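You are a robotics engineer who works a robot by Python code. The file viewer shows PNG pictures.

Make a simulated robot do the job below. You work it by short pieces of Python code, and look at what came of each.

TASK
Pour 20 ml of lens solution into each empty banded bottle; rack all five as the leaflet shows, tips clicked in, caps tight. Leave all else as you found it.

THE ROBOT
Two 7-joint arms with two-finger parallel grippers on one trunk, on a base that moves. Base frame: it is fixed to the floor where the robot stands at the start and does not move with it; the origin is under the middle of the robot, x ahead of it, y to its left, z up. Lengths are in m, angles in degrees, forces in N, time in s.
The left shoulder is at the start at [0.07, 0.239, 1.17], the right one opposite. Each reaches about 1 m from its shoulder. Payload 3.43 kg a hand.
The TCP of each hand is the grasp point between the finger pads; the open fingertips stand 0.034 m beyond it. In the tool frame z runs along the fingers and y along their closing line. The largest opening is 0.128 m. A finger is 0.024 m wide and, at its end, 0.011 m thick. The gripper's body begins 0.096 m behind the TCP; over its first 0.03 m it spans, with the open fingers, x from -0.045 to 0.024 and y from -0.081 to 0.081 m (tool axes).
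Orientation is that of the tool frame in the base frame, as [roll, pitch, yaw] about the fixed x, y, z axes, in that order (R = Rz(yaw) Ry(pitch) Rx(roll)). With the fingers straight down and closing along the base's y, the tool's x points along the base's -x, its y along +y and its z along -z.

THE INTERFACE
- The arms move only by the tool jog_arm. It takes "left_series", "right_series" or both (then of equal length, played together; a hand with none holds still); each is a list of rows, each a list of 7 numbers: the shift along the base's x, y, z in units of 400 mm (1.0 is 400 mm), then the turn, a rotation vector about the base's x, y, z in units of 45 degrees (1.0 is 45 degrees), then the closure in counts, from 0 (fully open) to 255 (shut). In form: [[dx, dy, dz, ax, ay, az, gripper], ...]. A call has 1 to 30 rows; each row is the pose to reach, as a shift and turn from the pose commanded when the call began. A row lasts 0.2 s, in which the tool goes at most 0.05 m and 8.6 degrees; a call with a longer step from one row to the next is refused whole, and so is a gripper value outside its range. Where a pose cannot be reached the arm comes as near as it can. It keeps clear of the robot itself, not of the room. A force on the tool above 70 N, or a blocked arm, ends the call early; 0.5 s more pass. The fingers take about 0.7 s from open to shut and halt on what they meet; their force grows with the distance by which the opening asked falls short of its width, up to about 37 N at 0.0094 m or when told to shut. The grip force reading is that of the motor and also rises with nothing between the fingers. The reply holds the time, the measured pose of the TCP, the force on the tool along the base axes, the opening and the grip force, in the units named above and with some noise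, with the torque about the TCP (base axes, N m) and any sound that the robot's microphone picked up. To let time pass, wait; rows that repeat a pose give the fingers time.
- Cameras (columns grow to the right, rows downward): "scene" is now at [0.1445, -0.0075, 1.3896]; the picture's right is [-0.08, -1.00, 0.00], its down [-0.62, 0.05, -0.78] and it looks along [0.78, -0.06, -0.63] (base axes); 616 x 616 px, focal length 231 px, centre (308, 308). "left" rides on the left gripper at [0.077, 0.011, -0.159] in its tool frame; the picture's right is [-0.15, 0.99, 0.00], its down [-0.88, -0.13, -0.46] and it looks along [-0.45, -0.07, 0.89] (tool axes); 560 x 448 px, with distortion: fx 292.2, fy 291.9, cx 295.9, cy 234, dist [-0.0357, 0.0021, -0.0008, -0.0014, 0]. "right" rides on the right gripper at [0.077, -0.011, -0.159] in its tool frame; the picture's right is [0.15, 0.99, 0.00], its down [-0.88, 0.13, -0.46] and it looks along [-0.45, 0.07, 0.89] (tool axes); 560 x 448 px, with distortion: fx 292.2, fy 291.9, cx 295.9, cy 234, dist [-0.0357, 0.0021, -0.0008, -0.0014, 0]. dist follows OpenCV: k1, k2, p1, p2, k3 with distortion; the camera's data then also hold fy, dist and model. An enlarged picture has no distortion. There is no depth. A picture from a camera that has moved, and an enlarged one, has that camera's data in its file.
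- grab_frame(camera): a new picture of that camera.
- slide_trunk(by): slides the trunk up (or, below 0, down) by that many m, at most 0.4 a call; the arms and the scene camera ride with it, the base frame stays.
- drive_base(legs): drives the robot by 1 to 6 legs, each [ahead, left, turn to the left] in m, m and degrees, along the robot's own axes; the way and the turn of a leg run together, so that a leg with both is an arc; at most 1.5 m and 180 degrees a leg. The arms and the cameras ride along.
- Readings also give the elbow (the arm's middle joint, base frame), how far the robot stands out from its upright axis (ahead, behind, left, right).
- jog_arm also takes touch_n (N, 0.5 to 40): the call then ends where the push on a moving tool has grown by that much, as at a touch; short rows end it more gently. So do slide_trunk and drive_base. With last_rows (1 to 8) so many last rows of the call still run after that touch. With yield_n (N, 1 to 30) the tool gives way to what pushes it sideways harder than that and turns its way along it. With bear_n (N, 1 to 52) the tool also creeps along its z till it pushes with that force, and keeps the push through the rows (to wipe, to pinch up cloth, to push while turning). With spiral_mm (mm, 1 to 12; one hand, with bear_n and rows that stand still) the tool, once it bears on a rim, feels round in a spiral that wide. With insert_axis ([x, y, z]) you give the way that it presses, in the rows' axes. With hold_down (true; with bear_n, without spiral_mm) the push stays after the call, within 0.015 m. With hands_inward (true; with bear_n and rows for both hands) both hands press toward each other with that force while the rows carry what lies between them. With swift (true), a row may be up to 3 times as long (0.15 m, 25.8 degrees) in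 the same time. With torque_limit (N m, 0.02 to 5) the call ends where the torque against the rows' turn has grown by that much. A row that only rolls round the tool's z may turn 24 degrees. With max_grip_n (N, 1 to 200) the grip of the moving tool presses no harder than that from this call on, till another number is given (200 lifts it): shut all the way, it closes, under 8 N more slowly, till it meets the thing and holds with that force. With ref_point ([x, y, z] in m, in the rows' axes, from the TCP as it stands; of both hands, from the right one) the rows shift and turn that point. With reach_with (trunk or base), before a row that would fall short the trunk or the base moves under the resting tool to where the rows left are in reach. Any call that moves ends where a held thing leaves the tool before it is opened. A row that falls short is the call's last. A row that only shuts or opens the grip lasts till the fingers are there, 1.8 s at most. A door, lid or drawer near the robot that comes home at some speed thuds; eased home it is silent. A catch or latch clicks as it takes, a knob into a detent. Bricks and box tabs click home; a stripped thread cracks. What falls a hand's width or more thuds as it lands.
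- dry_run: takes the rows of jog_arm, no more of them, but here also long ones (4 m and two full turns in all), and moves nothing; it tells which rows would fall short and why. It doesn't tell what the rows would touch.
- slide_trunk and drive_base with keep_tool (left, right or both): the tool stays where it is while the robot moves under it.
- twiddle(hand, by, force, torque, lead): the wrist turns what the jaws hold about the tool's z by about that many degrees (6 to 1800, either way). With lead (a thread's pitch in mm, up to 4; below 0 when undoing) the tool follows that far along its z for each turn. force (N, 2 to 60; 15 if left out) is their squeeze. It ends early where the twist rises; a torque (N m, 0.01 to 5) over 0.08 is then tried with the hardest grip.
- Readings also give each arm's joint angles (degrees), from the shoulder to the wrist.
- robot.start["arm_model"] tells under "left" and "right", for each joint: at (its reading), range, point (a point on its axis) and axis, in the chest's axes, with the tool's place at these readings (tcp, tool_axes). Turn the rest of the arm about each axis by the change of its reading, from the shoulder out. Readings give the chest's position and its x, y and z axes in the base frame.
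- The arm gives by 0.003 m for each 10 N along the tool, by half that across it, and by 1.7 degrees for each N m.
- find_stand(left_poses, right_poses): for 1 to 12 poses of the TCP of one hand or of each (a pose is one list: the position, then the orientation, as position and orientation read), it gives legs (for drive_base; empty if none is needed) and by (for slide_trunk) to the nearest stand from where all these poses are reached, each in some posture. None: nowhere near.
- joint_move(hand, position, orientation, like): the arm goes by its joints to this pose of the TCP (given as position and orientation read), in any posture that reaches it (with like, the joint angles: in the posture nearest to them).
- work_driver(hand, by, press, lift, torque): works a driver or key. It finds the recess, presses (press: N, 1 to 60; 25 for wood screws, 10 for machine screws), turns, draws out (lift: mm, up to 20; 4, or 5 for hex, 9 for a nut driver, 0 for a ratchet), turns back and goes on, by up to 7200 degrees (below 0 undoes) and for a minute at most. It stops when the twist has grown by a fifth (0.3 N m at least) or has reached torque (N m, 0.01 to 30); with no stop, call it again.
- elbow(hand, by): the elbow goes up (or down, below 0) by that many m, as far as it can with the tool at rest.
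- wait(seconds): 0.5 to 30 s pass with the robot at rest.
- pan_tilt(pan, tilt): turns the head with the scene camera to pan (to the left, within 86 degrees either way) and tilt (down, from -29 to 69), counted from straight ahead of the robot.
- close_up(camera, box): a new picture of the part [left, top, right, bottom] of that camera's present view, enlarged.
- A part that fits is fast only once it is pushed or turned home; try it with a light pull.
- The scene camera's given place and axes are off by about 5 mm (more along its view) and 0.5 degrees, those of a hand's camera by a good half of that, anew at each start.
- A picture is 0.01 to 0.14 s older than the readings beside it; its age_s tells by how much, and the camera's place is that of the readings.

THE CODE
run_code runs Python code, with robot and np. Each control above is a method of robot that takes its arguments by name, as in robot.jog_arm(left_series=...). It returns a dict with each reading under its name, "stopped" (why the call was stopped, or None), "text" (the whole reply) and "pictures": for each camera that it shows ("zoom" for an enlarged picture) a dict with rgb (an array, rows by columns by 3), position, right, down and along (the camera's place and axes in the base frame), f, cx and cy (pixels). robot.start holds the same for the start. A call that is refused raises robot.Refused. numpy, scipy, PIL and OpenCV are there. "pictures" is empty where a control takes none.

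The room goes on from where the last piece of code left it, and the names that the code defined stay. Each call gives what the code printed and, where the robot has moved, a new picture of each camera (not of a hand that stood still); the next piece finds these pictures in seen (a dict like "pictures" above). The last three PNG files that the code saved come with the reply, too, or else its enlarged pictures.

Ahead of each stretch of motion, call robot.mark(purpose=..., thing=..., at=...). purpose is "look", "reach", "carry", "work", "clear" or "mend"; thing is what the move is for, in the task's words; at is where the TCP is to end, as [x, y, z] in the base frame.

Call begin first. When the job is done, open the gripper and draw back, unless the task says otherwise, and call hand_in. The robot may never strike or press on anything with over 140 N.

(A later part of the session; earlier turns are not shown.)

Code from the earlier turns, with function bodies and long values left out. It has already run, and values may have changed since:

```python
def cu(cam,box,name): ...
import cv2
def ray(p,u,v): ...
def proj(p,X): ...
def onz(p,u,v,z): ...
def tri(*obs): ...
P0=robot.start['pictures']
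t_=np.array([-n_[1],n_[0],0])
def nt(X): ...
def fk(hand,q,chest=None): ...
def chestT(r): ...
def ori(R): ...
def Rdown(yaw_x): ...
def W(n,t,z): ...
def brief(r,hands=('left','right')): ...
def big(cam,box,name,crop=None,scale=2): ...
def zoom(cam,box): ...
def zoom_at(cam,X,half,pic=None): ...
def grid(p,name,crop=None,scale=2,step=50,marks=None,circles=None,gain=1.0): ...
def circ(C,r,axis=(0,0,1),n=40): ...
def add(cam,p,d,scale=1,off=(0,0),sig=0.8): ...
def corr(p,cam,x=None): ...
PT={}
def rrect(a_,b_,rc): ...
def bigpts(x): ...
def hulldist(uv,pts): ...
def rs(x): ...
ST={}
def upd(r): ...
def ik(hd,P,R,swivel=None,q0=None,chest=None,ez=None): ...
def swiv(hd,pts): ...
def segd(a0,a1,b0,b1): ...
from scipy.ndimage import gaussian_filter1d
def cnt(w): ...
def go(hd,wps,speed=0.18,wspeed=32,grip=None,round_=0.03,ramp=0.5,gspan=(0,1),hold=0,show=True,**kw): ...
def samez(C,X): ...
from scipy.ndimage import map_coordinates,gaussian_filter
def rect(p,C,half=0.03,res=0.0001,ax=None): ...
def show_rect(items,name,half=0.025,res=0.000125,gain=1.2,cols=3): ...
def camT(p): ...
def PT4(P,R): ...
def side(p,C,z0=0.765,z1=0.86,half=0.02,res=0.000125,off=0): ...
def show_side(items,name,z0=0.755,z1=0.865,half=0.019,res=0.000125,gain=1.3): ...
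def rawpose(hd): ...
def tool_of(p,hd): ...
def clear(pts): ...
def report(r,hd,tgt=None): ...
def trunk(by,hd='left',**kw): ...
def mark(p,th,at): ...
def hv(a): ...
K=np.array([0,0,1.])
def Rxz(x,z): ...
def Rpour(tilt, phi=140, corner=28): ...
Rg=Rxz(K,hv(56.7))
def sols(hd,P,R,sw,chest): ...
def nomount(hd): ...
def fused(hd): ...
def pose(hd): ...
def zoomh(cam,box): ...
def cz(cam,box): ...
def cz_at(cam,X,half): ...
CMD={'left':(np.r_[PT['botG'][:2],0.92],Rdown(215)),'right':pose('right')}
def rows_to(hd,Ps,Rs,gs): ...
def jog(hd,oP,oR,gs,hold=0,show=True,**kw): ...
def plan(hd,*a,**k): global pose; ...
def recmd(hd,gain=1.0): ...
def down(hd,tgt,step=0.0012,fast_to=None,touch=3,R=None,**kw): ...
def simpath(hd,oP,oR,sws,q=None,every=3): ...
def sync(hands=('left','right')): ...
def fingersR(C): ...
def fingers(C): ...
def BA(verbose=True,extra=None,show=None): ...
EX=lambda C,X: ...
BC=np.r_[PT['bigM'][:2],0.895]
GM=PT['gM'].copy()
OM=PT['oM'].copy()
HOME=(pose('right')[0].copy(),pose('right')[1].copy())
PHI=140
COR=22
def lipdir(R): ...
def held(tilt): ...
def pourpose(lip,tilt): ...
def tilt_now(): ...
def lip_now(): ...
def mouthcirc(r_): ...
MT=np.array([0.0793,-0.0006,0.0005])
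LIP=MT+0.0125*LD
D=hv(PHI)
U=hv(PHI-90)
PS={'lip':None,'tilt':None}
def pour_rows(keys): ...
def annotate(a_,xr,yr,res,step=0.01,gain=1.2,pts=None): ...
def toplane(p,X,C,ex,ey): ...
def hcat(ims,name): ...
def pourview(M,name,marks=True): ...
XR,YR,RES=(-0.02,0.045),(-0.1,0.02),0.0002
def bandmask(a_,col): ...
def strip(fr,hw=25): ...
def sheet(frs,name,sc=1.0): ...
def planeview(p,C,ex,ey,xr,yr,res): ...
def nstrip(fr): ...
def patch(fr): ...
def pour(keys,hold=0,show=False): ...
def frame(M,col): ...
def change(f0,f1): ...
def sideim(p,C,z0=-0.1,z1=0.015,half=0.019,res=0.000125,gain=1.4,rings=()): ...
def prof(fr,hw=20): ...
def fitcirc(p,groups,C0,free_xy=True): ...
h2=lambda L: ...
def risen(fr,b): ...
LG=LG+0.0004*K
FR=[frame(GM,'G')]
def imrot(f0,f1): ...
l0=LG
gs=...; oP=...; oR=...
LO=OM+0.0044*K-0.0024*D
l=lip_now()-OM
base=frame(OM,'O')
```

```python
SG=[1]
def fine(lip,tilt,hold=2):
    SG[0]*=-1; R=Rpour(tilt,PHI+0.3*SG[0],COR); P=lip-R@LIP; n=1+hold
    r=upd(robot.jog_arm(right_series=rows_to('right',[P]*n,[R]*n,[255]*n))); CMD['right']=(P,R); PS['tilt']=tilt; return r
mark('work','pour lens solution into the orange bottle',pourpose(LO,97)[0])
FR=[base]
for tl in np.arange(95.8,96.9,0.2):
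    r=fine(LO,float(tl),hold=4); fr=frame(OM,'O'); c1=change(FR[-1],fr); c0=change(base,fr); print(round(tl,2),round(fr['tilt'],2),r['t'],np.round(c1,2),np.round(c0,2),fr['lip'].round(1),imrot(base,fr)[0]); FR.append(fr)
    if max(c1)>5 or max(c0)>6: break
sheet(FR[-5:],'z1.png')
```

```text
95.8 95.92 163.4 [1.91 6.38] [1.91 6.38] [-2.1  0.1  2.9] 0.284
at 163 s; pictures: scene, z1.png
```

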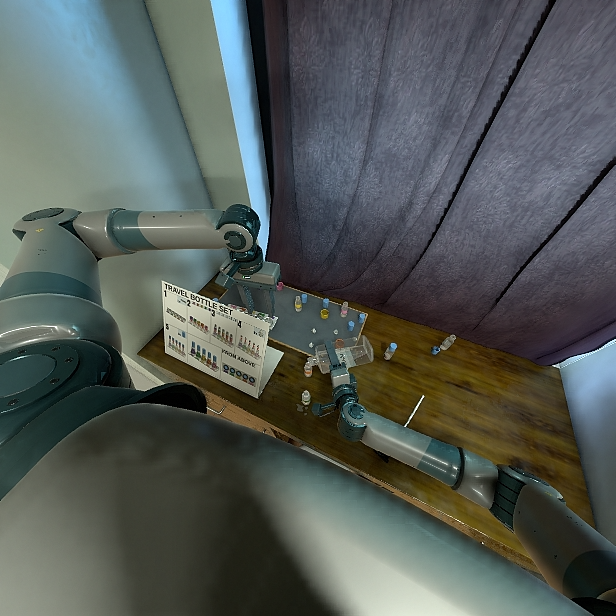

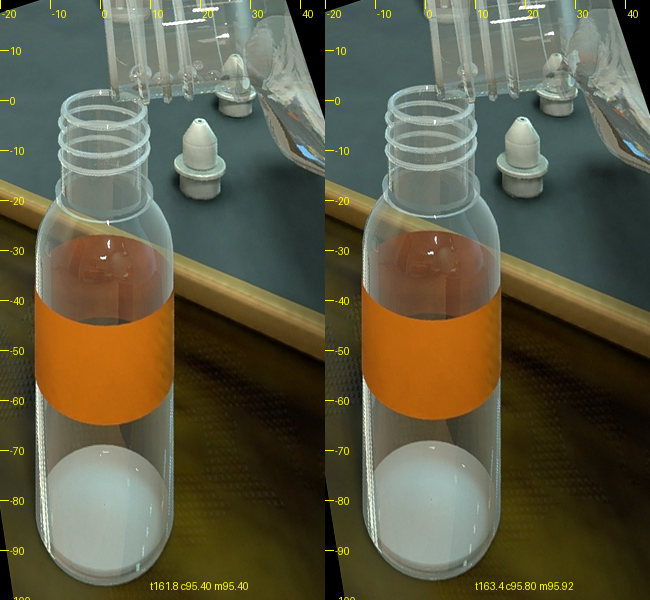

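```python
base=FR[-1]
for tl in np.arange(96.0,96.85,0.2):
    r=fine(LO,float(tl),hold=5); fr=frame(OM,'O'); c1=change(FR[-1],fr); c0=change(base,fr); print(round(tl,2),round(fr['tilt'],2),r['t'],np.round(c1,2),np.round(c0,2),fr['lip'].round(1),imrot(base,fr)[0]); FR.append(fr)
    if c1[0]>4.5 or c0[0]>5.5 or c1[1]>12: break
sheet(FR[-5:],'z1.png')
```

```text
96.0 96.35 164.8 [3.11 7.63] [3.11 7.63] [-1.7  1.2  3.4] 0.623
96.2 96.26 166.4 [ 4.86 24.97] [ 5.19 19.48] [-1.9 -0.3  2.8] 0.347
at 166 s; pictures: scene, z1.png
```

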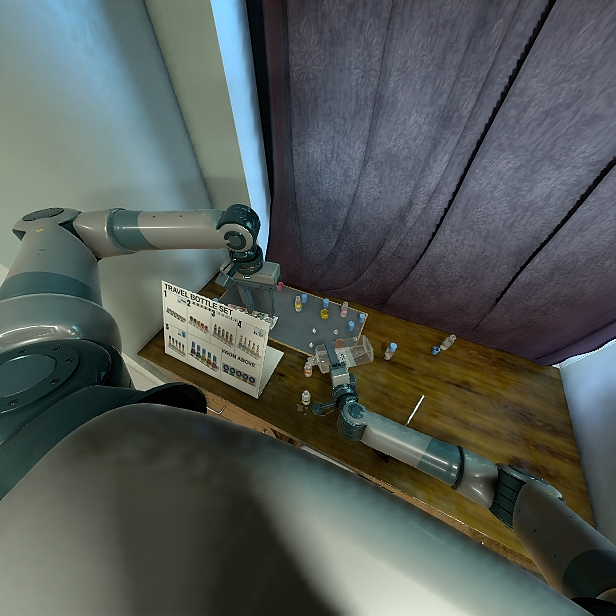

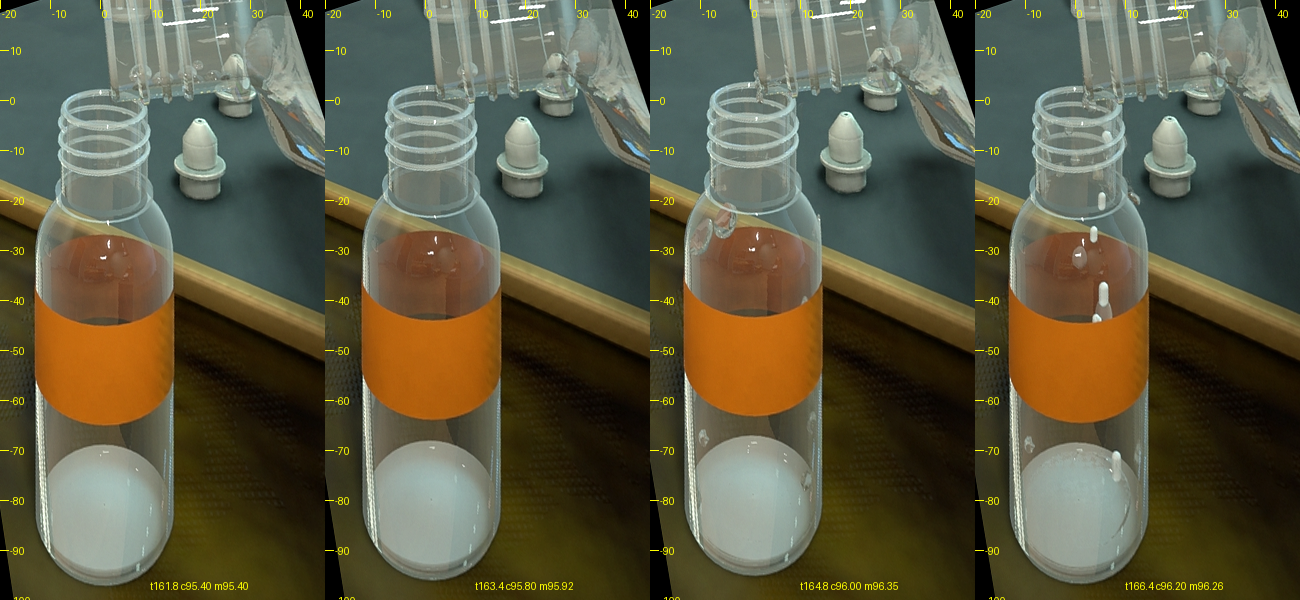

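```python
FR=[frame(OM,'O')]
r=upd(robot.wait(seconds=1.0)); FR.append(frame(OM,'O'))
r=fine(LO,96.4,hold=4); FR.append(frame(OM,'O'))
for i in range(2): r=upd(robot.wait(seconds=1.5)); FR.append(frame(OM,'O'))
for fr in FR: print(fr['t'],round(fr['tilt'],2),fr['lip'].round(1))
sheet(FR[-5:],'z1.png')
```

```text
166.4 96.26 [-1.9 -0.2  2.8]
170.3 96.26 [-1.9 -0.2  2.8]
171.5 96.35 [-2.1  1.1  3.9]
173.1 96.34 [-2.   1.1  3.9]
174.7 96.35 [-2.1  1.   3.9]
at 175 s; pictures: scene, z1.png
```

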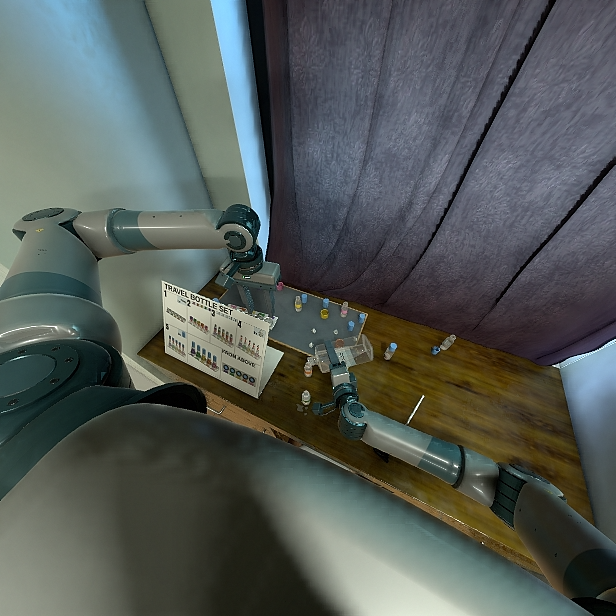

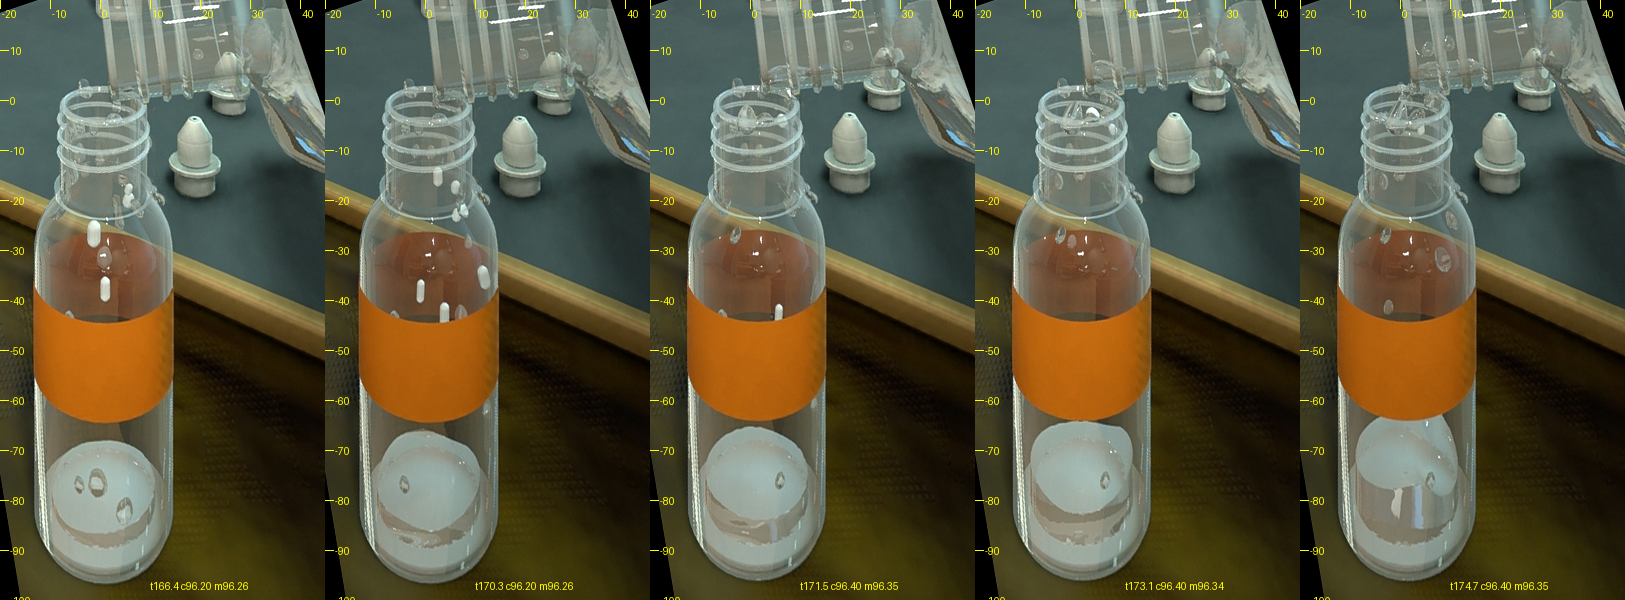

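```python
r=fine(LO,96.7,hold=4); FR=[frame(OM,'O')]
for i in range(3): r=upd(robot.wait(seconds=1.3)); FR.append(frame(OM,'O'))
for fr in FR: print(fr['t'],round(fr['tilt'],2),fr['lip'].round(1))
sheet(FR[-5:],'z1.png')
```

```text
178.6 96.95 [-2.8  2.6  2.7]
180.0 96.95 [-2.9  2.7  2.7]
181.4 96.95 [-2.8  2.7  2.7]
182.8 96.95 [-2.8  2.7  2.7]
at 183 s; pictures: scene, z1.png
```

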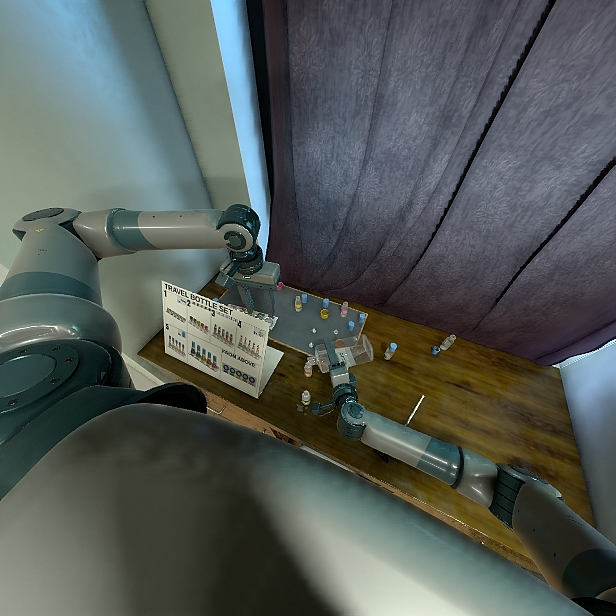

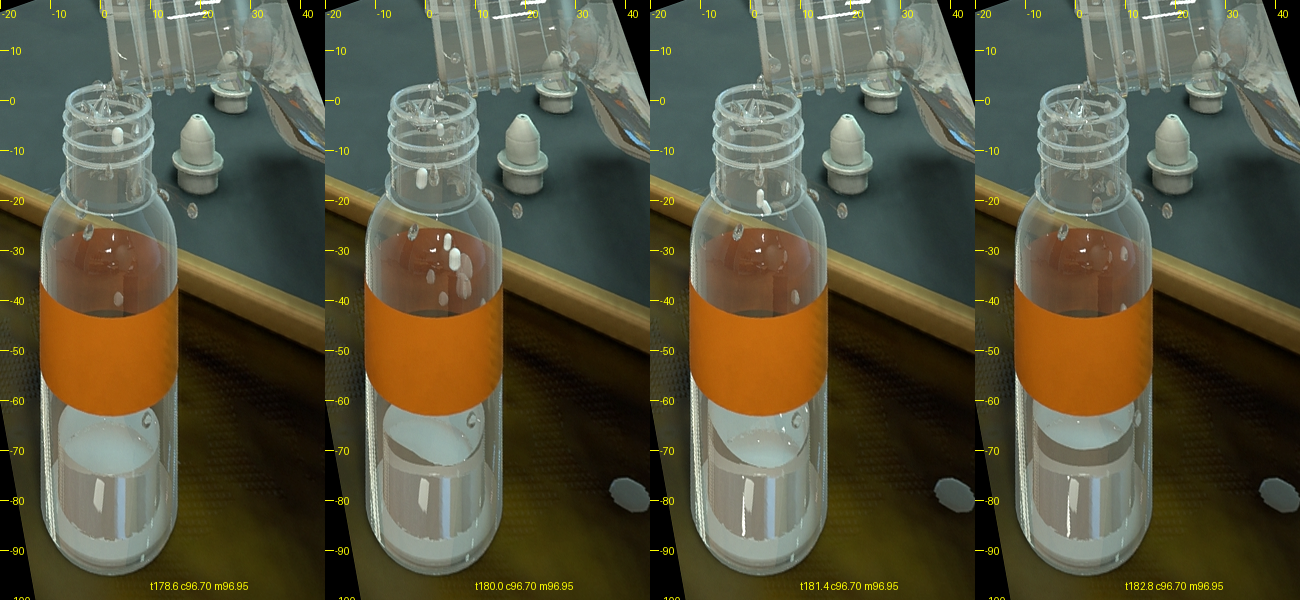

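```python
base=FR[-1]
r=fine(LO-0.0004*U,97.0,hold=4); FR=[frame(OM,'O')]
for i in range(3): r=upd(robot.wait(seconds=1.2)); FR.append(frame(OM,'O'))
for fr in FR: print(fr['t'],round(fr['tilt'],2),fr['lip'].round(1),risen(fr,base))
sheet(FR[-5:],'z1.png')
```

```text
186.7 97.38 [-1.1  1.6  3.5] 1.0
188.1 97.38 [-1.1  1.6  3.4] 1.0
189.4 97.38 [-1.1  1.6  3.4] 1.0
190.7 97.38 [-1.1  1.6  3.4] 1.0
at 191 s; pictures: scene, z1.png
```

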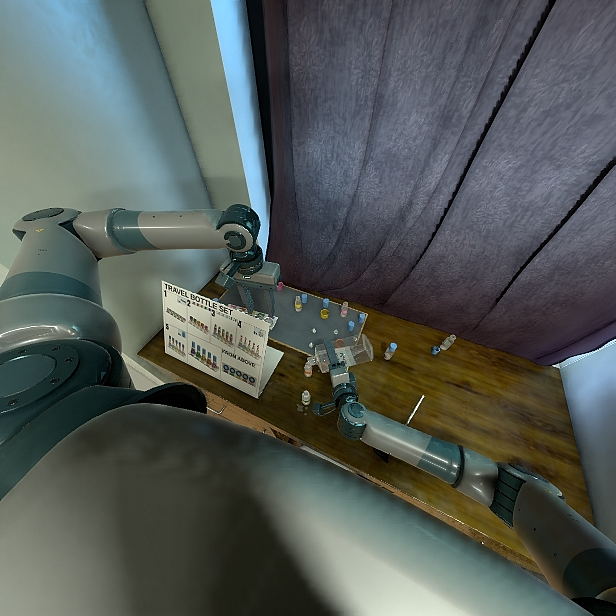

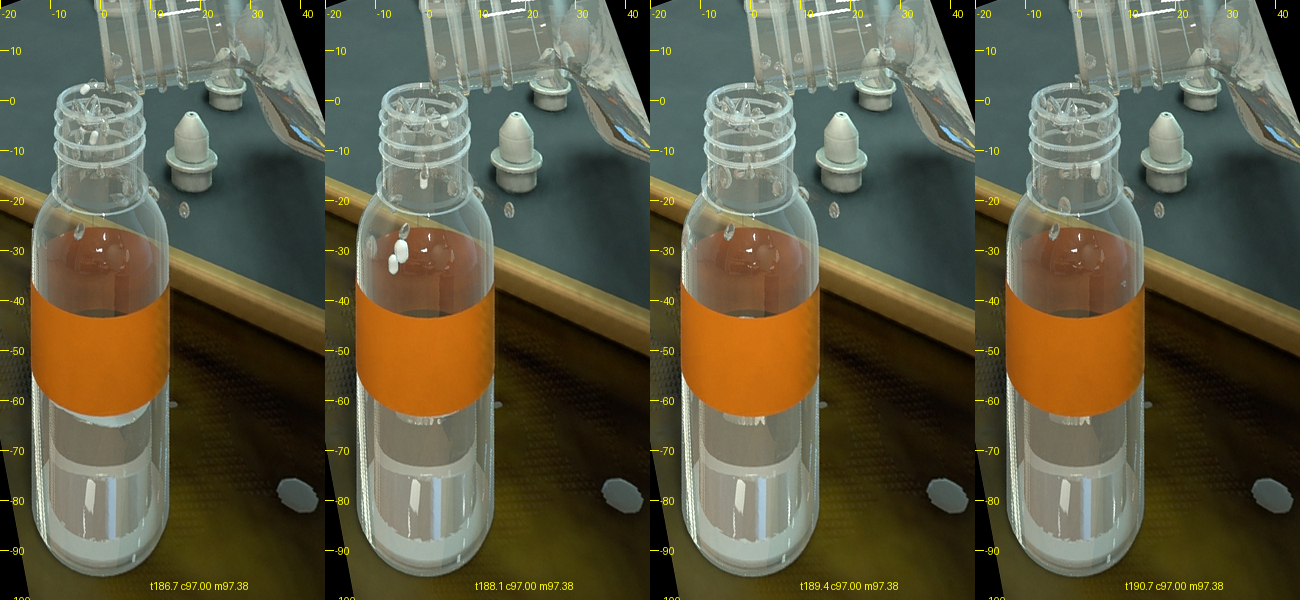

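```python
def risen(fr,b):
    out=[]
    for dx in(-16,0,16):
        ps=[]
        for f_ in(fr,b):
            x=int(round(f_['xc']))+dx; y=int(f_['top']); A=f_['a'][y-80:y,x-5:x+6].astype(float)[::-1]
            ps.append(gaussian_filter1d(np.median(A[...,1:].mean(2),axis=1),0.8))
        d_=ps[0]/np.median(ps[0][55:])-ps[1]/np.median(ps[1][55:]); on=d_>0.2; i=5
        while i<70 and on[i:i+4].any(): i+=1
        out.append(i*RES*1000+(0.3 if dx else 0)-0.3)
    return round(float(np.sort(out)[1] if np.ptp(out)<1.2 else min(out)),1)
FR=[frame(OM,'O')]; H=[risen(FR[0],base)]; print(H); stepped=False
for i in range(9):
    if H[-1]>5.2: break
    if not stepped and i>=2 and H[-1]<3.5: r=fine(LO-0.0004*U,97.3,hold=2); stepped=True
    else: r=upd(robot.wait(seconds=0.5))
    fr=frame(OM,'O'); FR.append(fr); H.append(risen(fr,base)); print(r['t'],PS['tilt'],round(fr['tilt'],2),fr['lip'].round(1),H[-1])
r=pour([(LO+0.001*K,94.5,3)],hold=2); FR.append(frame(OM,'O'))
sheet(FR[-5:],'z1.png')
r=upd(robot.wait(seconds=1.5)); fr=frame(OM,'O'); print(risen(fr,base)); hcat([sideim(fr['q'],OM)],'z2.png')
```

```text
[2.2]
194.1 97.0 97.38 [-1.1  1.6  3.4] 2.8
194.7 97.0 97.38 [-1.1  1.6  3.4] 3.1
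195.5 97.3 97.33 [-2.2  0.7  3. ] 3.6
196.1 97.3 97.33 [-2.1  0.8  2.9] 4.0
196.7 97.3 97.33 [-2.2  0.8  3. ] 4.5
197.3 97.3 97.33 [-2.3  0.8  2.9] 5.1
198.0 97.3 97.33 [-2.3  0.8  2.9] 5.3
8.1
at 201 s; pictures: scene, z1.png, z2.png
```

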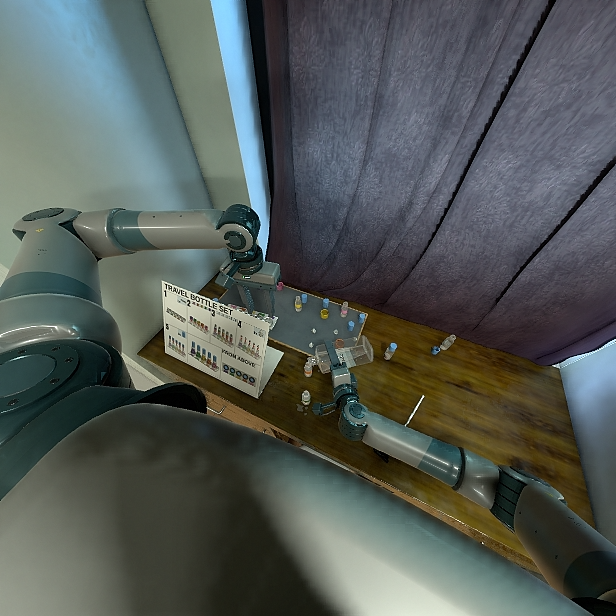

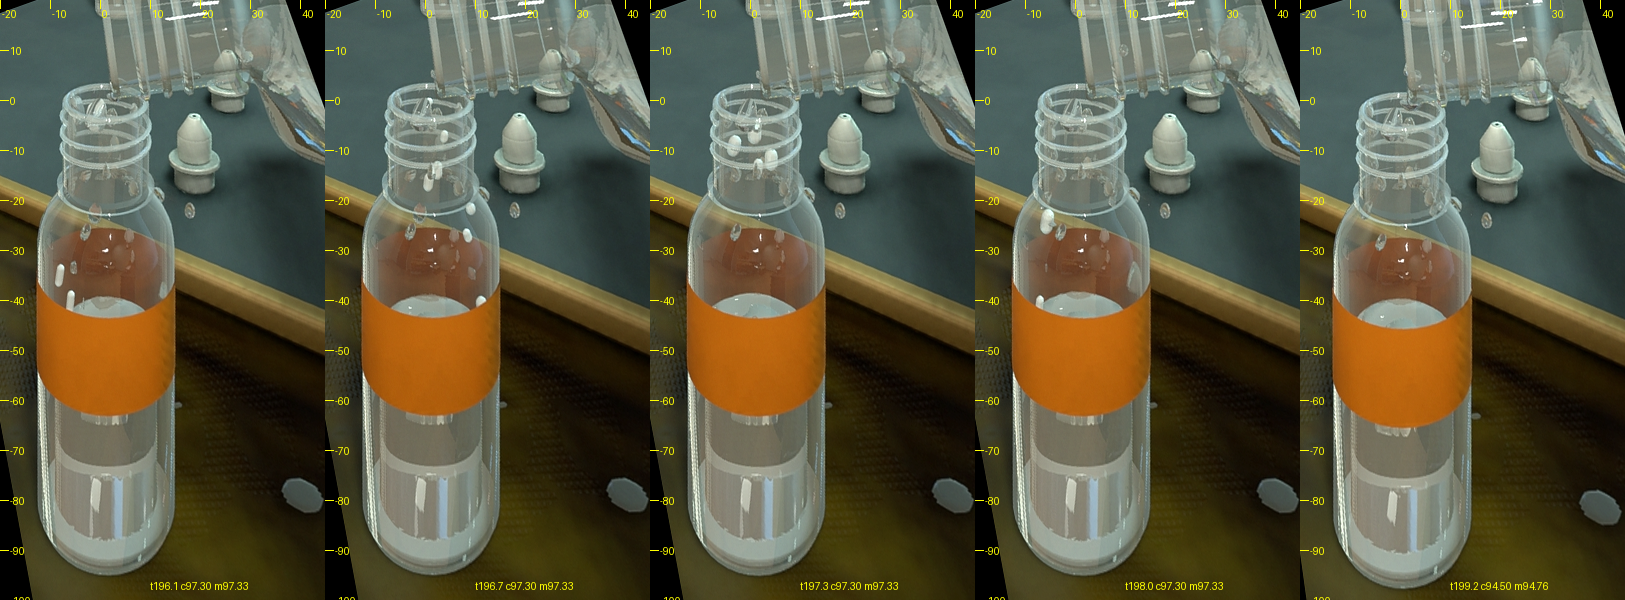

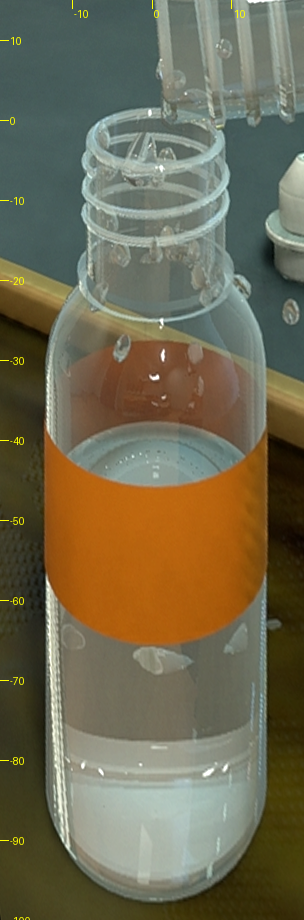

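```python
Ph,Rh=HOME
wps=[pourpose(LO+0.012*K-0.002*D,90),pourpose(LO+0.07*K-0.02*D,74),(Ph+0.075*K+0.06*D,None),(Ph+0.05*K,Rg),(Ph+0.007*K,Rg)]
oP,oR,gs=plan('right',wps,speed=0.09,wspeed=22,ramp=0.8,round_=0.015); print(len(oP))
BODY2=np.array([[x,y,z] for x in np.linspace(-0.213,-0.04,12) for z,y in np.r_[rrect(0.082,0.063,0.008)[::2],[[0,0.0315],[0,-0.0315],[0.041,0],[-0.041,0]]]])+MT
OB=np.array([PT[k] for k in('tipA','tipB','tipC','tipD','tipE','cupO','cap3')]+[OM,GM,W(0.93,-0.229,0.855)])
for P,R in list(zip(oP,oR))[::2]:
    b_=BODY2@R.T+P; d_=np.linalg.norm(b_[:,None]-OB[None],axis=2).min(0); print(nt(P).round(3),'low',b_[:,2].min().round(3),'near',d_.min().round(3),d_.argmin(),round(np.degrees(np.arccos(R[2,0]))))
```

```text
29
[ 0.802 -0.054  0.868] low 0.823 near 0.038 0 94
[ 0.804 -0.057  0.874] low 0.83 near 0.04 0 90
[ 0.809 -0.064  0.891] low 0.829 near 0.051 0 82
[ 0.811 -0.073  0.909] low 0.829 near 0.061 0 73
[ 0.79  -0.09   0.918] low 0.823 near 0.064 0 65
[ 0.769 -0.106  0.928] low 0.819 near 0.074 0 57
[ 0.747 -0.123  0.937] low 0.817 near 0.089 0 48
[ 0.725 -0.14   0.946] low 0.817 near 0.107 0 40
[ 0.703 -0.156  0.955] low 0.82 near 0.128 0 31
[ 0.681 -0.173  0.964] low 0.826 near 0.142 8 23
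[ 0.678 -0.192  0.964] low 0.824 near 0.15 8 15
[ 0.693 -0.214  0.953] low 0.815 near 0.158 0 6
[ 0.704 -0.23   0.936] low 0.802 near 0.155 0 0
[ 0.705 -0.231  0.91 ] low 0.776 near 0.155 0 0
[ 0.705 -0.231  0.901] low 0.767 near 0.155 0 0
at 201 s; pictures: none, as the robot has not moved
```

```python
mark('carry','lens solution bottle, back to its place',Ph)
r=jog('right',oP,oR,gs,hold=1); recmd('right',0.7)
r=down('right',Ph-0.004*K,touch=3,R=Rg)
q=cz_at('scene',BC,45); grid(q,'z1.png',scale=1.3,circles=[(PT['bigM'],0.014)])
```

```text
t=207.6 right P=[ 0.7401 -0.0402  0.8994] nt=[ 0.7045 -0.2304  0.8994] ori=[143.31 -89.85  93.15] F=[0.1, 1.2, -1.1] T=[0.0, 0.03, -0.02] w=0.0629 g=26.2 err=[-0.1  0.2 -1.8]
    q=[-28.9, 16.5, -17.1, 111.0, 123.8, -23.2, 59.6] swivel=22 elbow=[ 0.2216 -0.5     0.9992] clear=0.499 chestz=1.3757 stopped=None 
t=209.8 right P=[ 0.7401 -0.04    0.8948] nt=[ 0.7045 -0.2302  0.8948] ori=[136.23 -89.81 100.16] F=[0.0, -0.7, -1.3] T=[0.05, -0.01, -0.01] w=0.0629 g=25.9 err=[-0.2  0.3  4.6]
    q=[-28.8, 16.0, -16.6, 110.1, 124.1, -24.1, 59.0] swivel=21 elbow=[ 0.222  -0.4966  0.998 ] clear=0.499 chestz=1.3756 stopped=stopped in row 9 (right hand): the force on the tool changed by as much as was asked; the commanded pose now lies on the row's line, as far along as the tool got ["stopped in row 9 (right hand): the force on the tool changed by as much as was asked; the commanded pose now lies on the row's line, as far along as the tool got"]
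at 210 s; pictures: scene, right, z1.png
```

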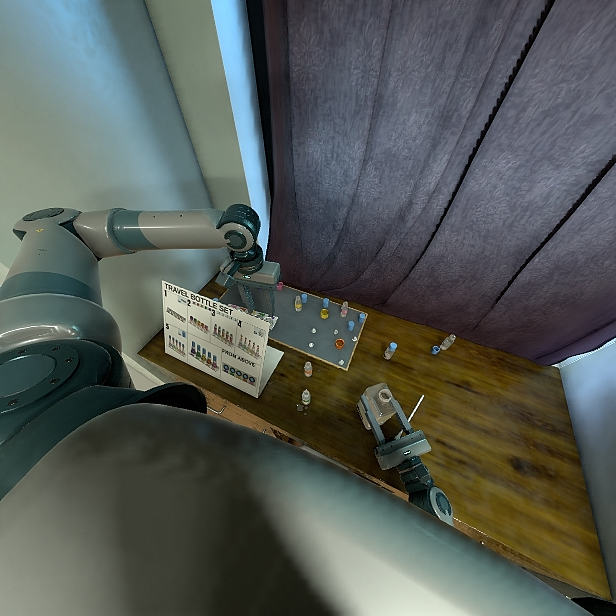

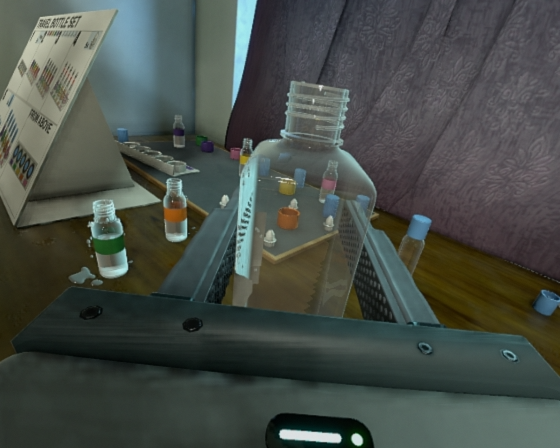

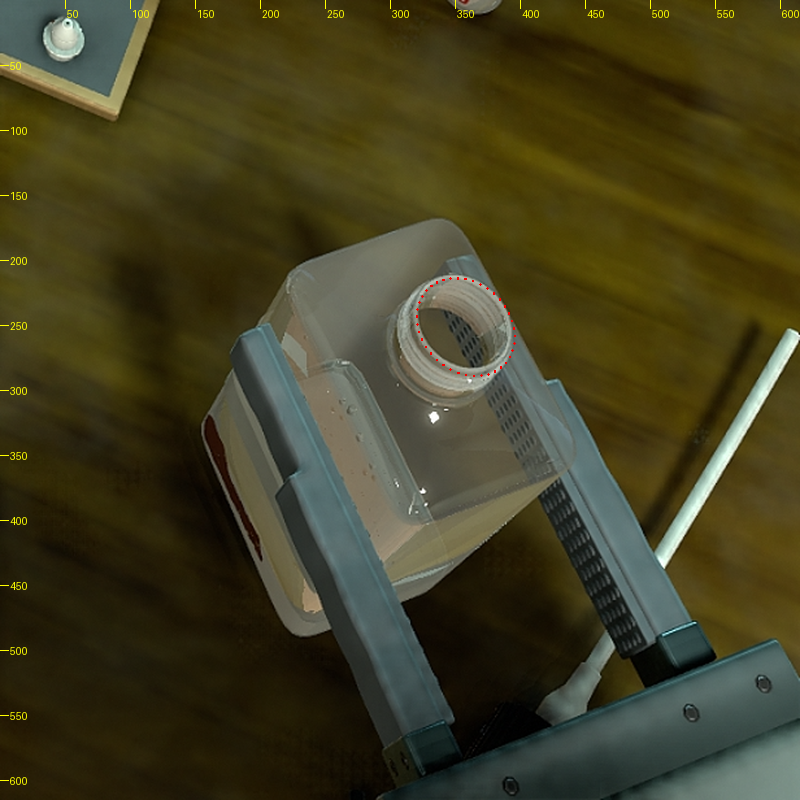

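```python
P,R=CMD['right']; obs=W(0.79,-0.31,1.04); Robs=Rxz(K,hv(95))
oP,oR,gs=plan('right',[(P+0.105*K,Rg),(obs,Robs)],speed=0.15,grip=0)
print(robot.dry_run(right_series=rows_to('right',oP,oR,gs))['text'])
mark('clear','lens solution bottle',obs)
r=jog('right',[P,P],[R,R],[cnt(0.10)]*2,show=False)
r=go('right',[(P+0.115*K,Rg),(obs,Robs)],speed=0.15,grip=0,hold=1,round_=0.015); recmd('right')
q=cz_at('right',PT['s3']+0.03*K,40); grid(q,'z1.png',scale=2,circles=[(PT[k],0.0185) for k in('s1','s2','s3','s4','s5')])
for sw in(90,100,110):
  for cz_ in(1.32,1.376):
    ch=chestT(ST); ch[2,3]=cz_
    print(sw,cz_,[(clear(pts),nt(pts[3])[1].round(2)) for k in('s1','s2','s5') for q_,e_,pts in[ik('left',np.r_[PT[k][:2],0.822],Rdown(270),sw,[45,56,-65,94,65,-78,110],ch)]])
```

```text
every row is in reach
t=213.6 right P=[ 0.8431 -0.0939  1.0385] nt=[ 0.7901 -0.3089  1.0385] ori=[-62.47 -89.8  -22.32] F=[-0.8, 0.8, 0.6] T=[0.02, 0.01, -0.04] w=0.1277 g=0.0 err=[-0.2  1.1 -1.5]
    q=[6.0, 48.4, -29.7, 107.6, 137.9, -48.3, 85.0] swivel=68 elbow=[ 0.4506 -0.6995  1.0854] clear=0.637 chestz=1.3765 stopped=None 
90 1.32 [(0.036, np.float64(0.43)), (0.033, np.float64(0.44)), (0.029, np.float64(0.46))]
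90 1.376 [(0.045, np.float64(0.41)), (0.042, np.float64(0.42)), (0.037, np.float64(0.44))]
100 1.32 [(0.053, np.float64(0.43)), (0.049, np.float64(0.44)), (0.04, np.float64(0.47))]
100 1.376 [(0.059, np.float64(0.41)), (0.055, np.float64(0.43)), (0.045, np.float64(0.45))]
110 1.32 [(0.067, np.float64(0.42)), (0.062, np.float64(0.44)), (0.049, np.float64(0.47))]
110 1.376 [(0.071, np.float64(0.41)), (0.066, np.float64(0.43)), (0.054, np.float64(0.45))]
at 214 s; pictures: scene, right, z1.png
```

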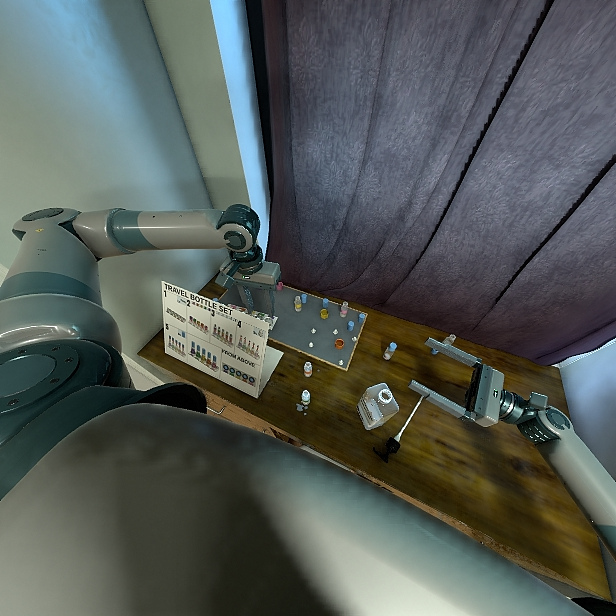

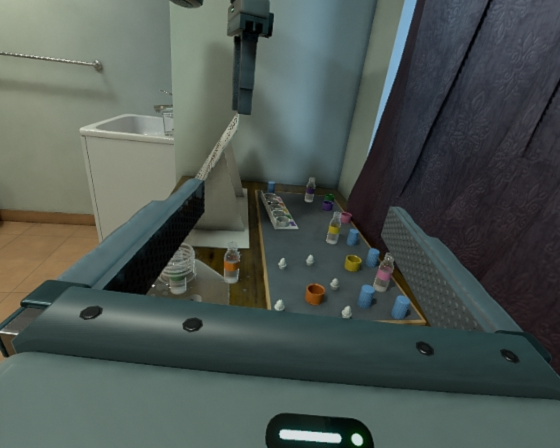

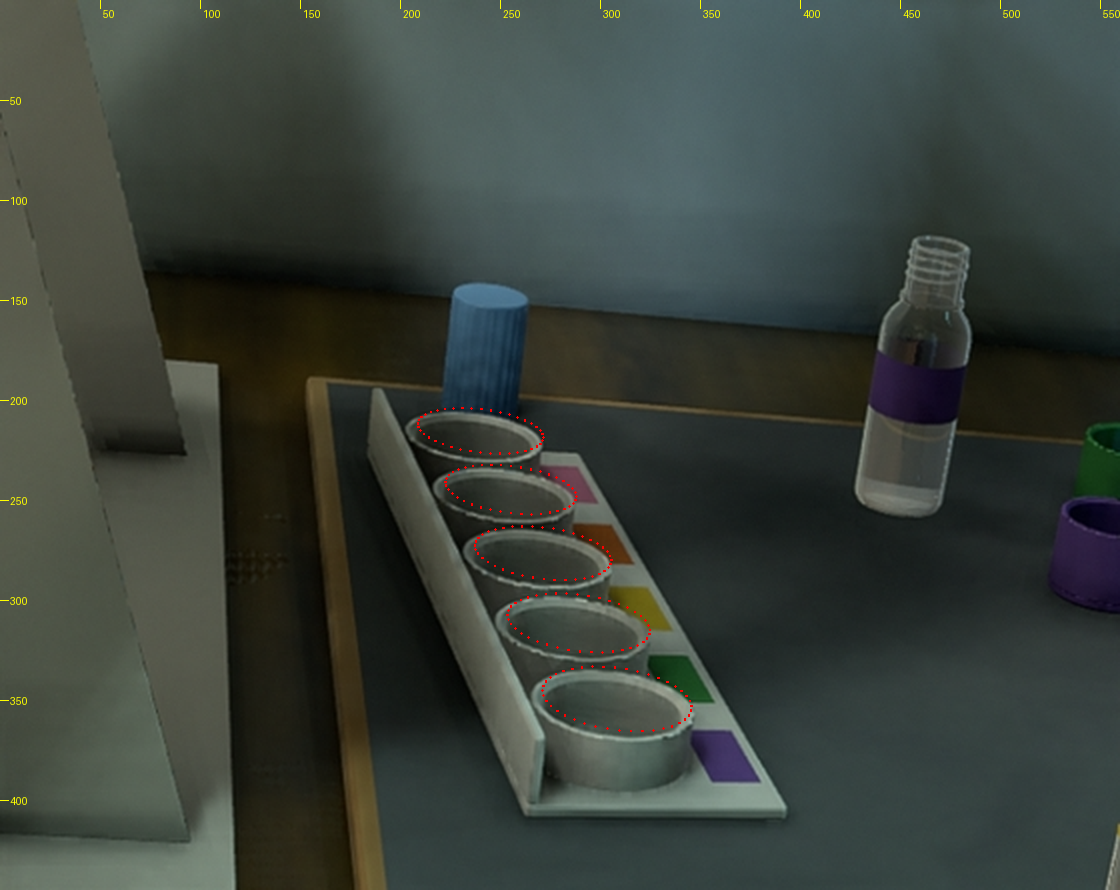

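```python
qs=cz('scene',[220,150,400,330]); qr=cz('right',[320,0,560,300]); qs2=corr(P0['scene'],'scene')
def sweep(views,tz,ns,half=0.04):
    out=[]
    for n0 in ns:
        ims=[]
        for p in views:
            A=planeview(p,W(n0,tz[0],tz[1]),-t_,K,(-half,half),(-half,half),0.002).astype(float).mean(2); A=gaussian_filter(A,0.8)-gaussian_filter(A,5); ims.append((A-A.mean())/(A.std()+1e-6))
        out.append(np.mean([(ims[0]*x).mean() for x in ims[1:]]))
    i=int(np.argmax(out)); return round(ns[i],3),round(out[i],2)
ns=np.arange(1.06,1.35,0.003)
for z in(0.82,0.9,0.98,1.06): print(z,[(t,)+sweep([qs,qr],(t,z),ns) for t in(-0.1,0.0,0.07,0.16,0.3,0.38)])
grid(qr,'z1.png',scale=2,gain=1.4,marks=[W(n0,t,z) for n0 in(1.13,) for t in(0.3,) for z in(0.77,0.85,0.95,1.05)])
```

```text
0.82 [(-0.1, np.float64(1.198), np.float64(0.2)), (0.0, np.float64(1.288), np.float64(0.19)), (0.07, np.float64(1.255), np.float64(0.2)), (0.16, np.float64(1.132), np.float64(0.13)), (0.3, np.float64(1.15), np.float64(0.21)), (0.38, np.float64(1.249), np.float64(0.2))]
0.9 [(-0.1, np.float64(1.213), np.float64(0.15)), (0.0, np.float64(1.324), np.float64(0.13)), (0.07, np.float64(1.237), np.float64(0.22)), (0.16, np.float64(1.126), np.float64(0.2)), (0.3, np.float64(1.093), np.float64(0.27)), (0.38, np.float64(1.141), np.float64(0.46))]
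0.98 [(-0.1, np.float64(1.123), np.float64(0.41)), (0.0, np.float64(1.138), np.float64(0.41)), (0.07, np.float64(1.105), np.float64(0.39)), (0.16, np.float64(1.126), np.float64(0.52)), (0.3, np.float64(1.141), np.float64(0.52)), (0.38, np.float64(1.144), np.float64(0.66))]
1.06 [(-0.1, np.float64(1.258), np.float64(0.61)), (0.0, np.float64(1.138), np.float64(0.34)), (0.07, np.float64(1.111), np.float64(0.43)), (0.16, np.float64(1.126), np.float64(0.56)), (0.3, np.float64(1.144), np.float64(0.3)), (0.38, np.float64(1.141), np.float64(0.42))]
at 214 s; pictures: z1.png
```

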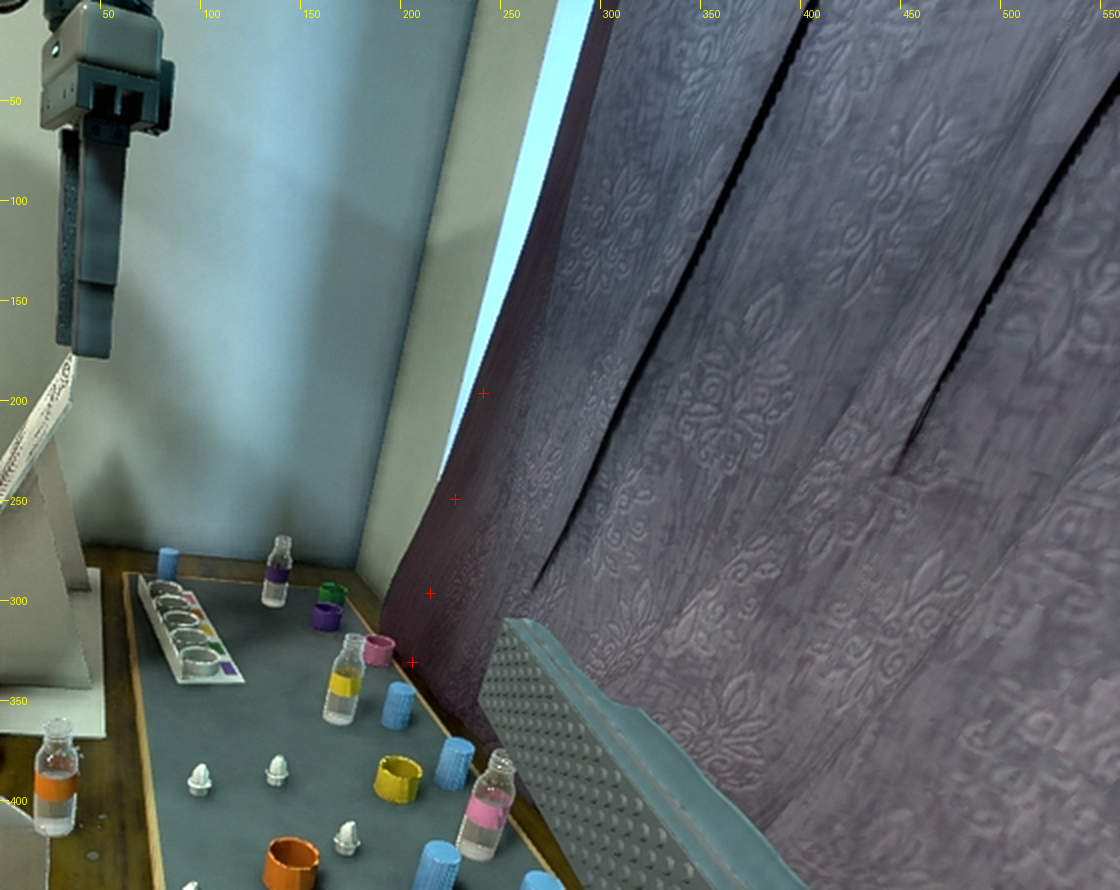

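```python
ZC=PT['cupY'][2]
tg=np.r_[PT['cupY'][:2],ZC+0.034-0.0085]
mark('reach','yellow cup',tg)
r=go('left',[(W(0.90,0.10,1.04),None),(np.r_[tg[:2],0.89],Rdown(205))],speed=0.17,grip=cnt(0.052),hold=2); recmd('left',0.7)
q=cz_at('left',PT['cupY'],60); show_rect([(q,PT['cupY'],[0.0142,0.0167])],'z1.png',half=0.03,res=0.0001)
ql=cz('left',[60,170,460,330]); qr=cz('right',[300,0,560,300]); qs=cz('scene',[250,180,400,330])
grid(ql,'z2.png',scale=2,gain=1.4); grid(qr,'z3.png',scale=2,gain=1.3)
```

```text
t=217.5 left P=[0.9722 0.3123 0.8905] nt=[1.0199 0.0501 0.8905] ori=[ 179.9    -0.08 -155.2 ] F=[0.5, 0.2, 0.4] T=[0.01, -0.01, -0.04] w=0.0521 g=0.1 err=[-0.  -0.5  0.5]
    q=[64.1, 28.1, -82.0, 71.3, 69.7, -78.6, 54.1] swivel=82 elbow=[0.762  0.2584 1.2087] clear=0.125 chestz=1.3755 stopped=None
at 217 s; pictures: scene, right, left, z1.png, z2.png, z3.png
```

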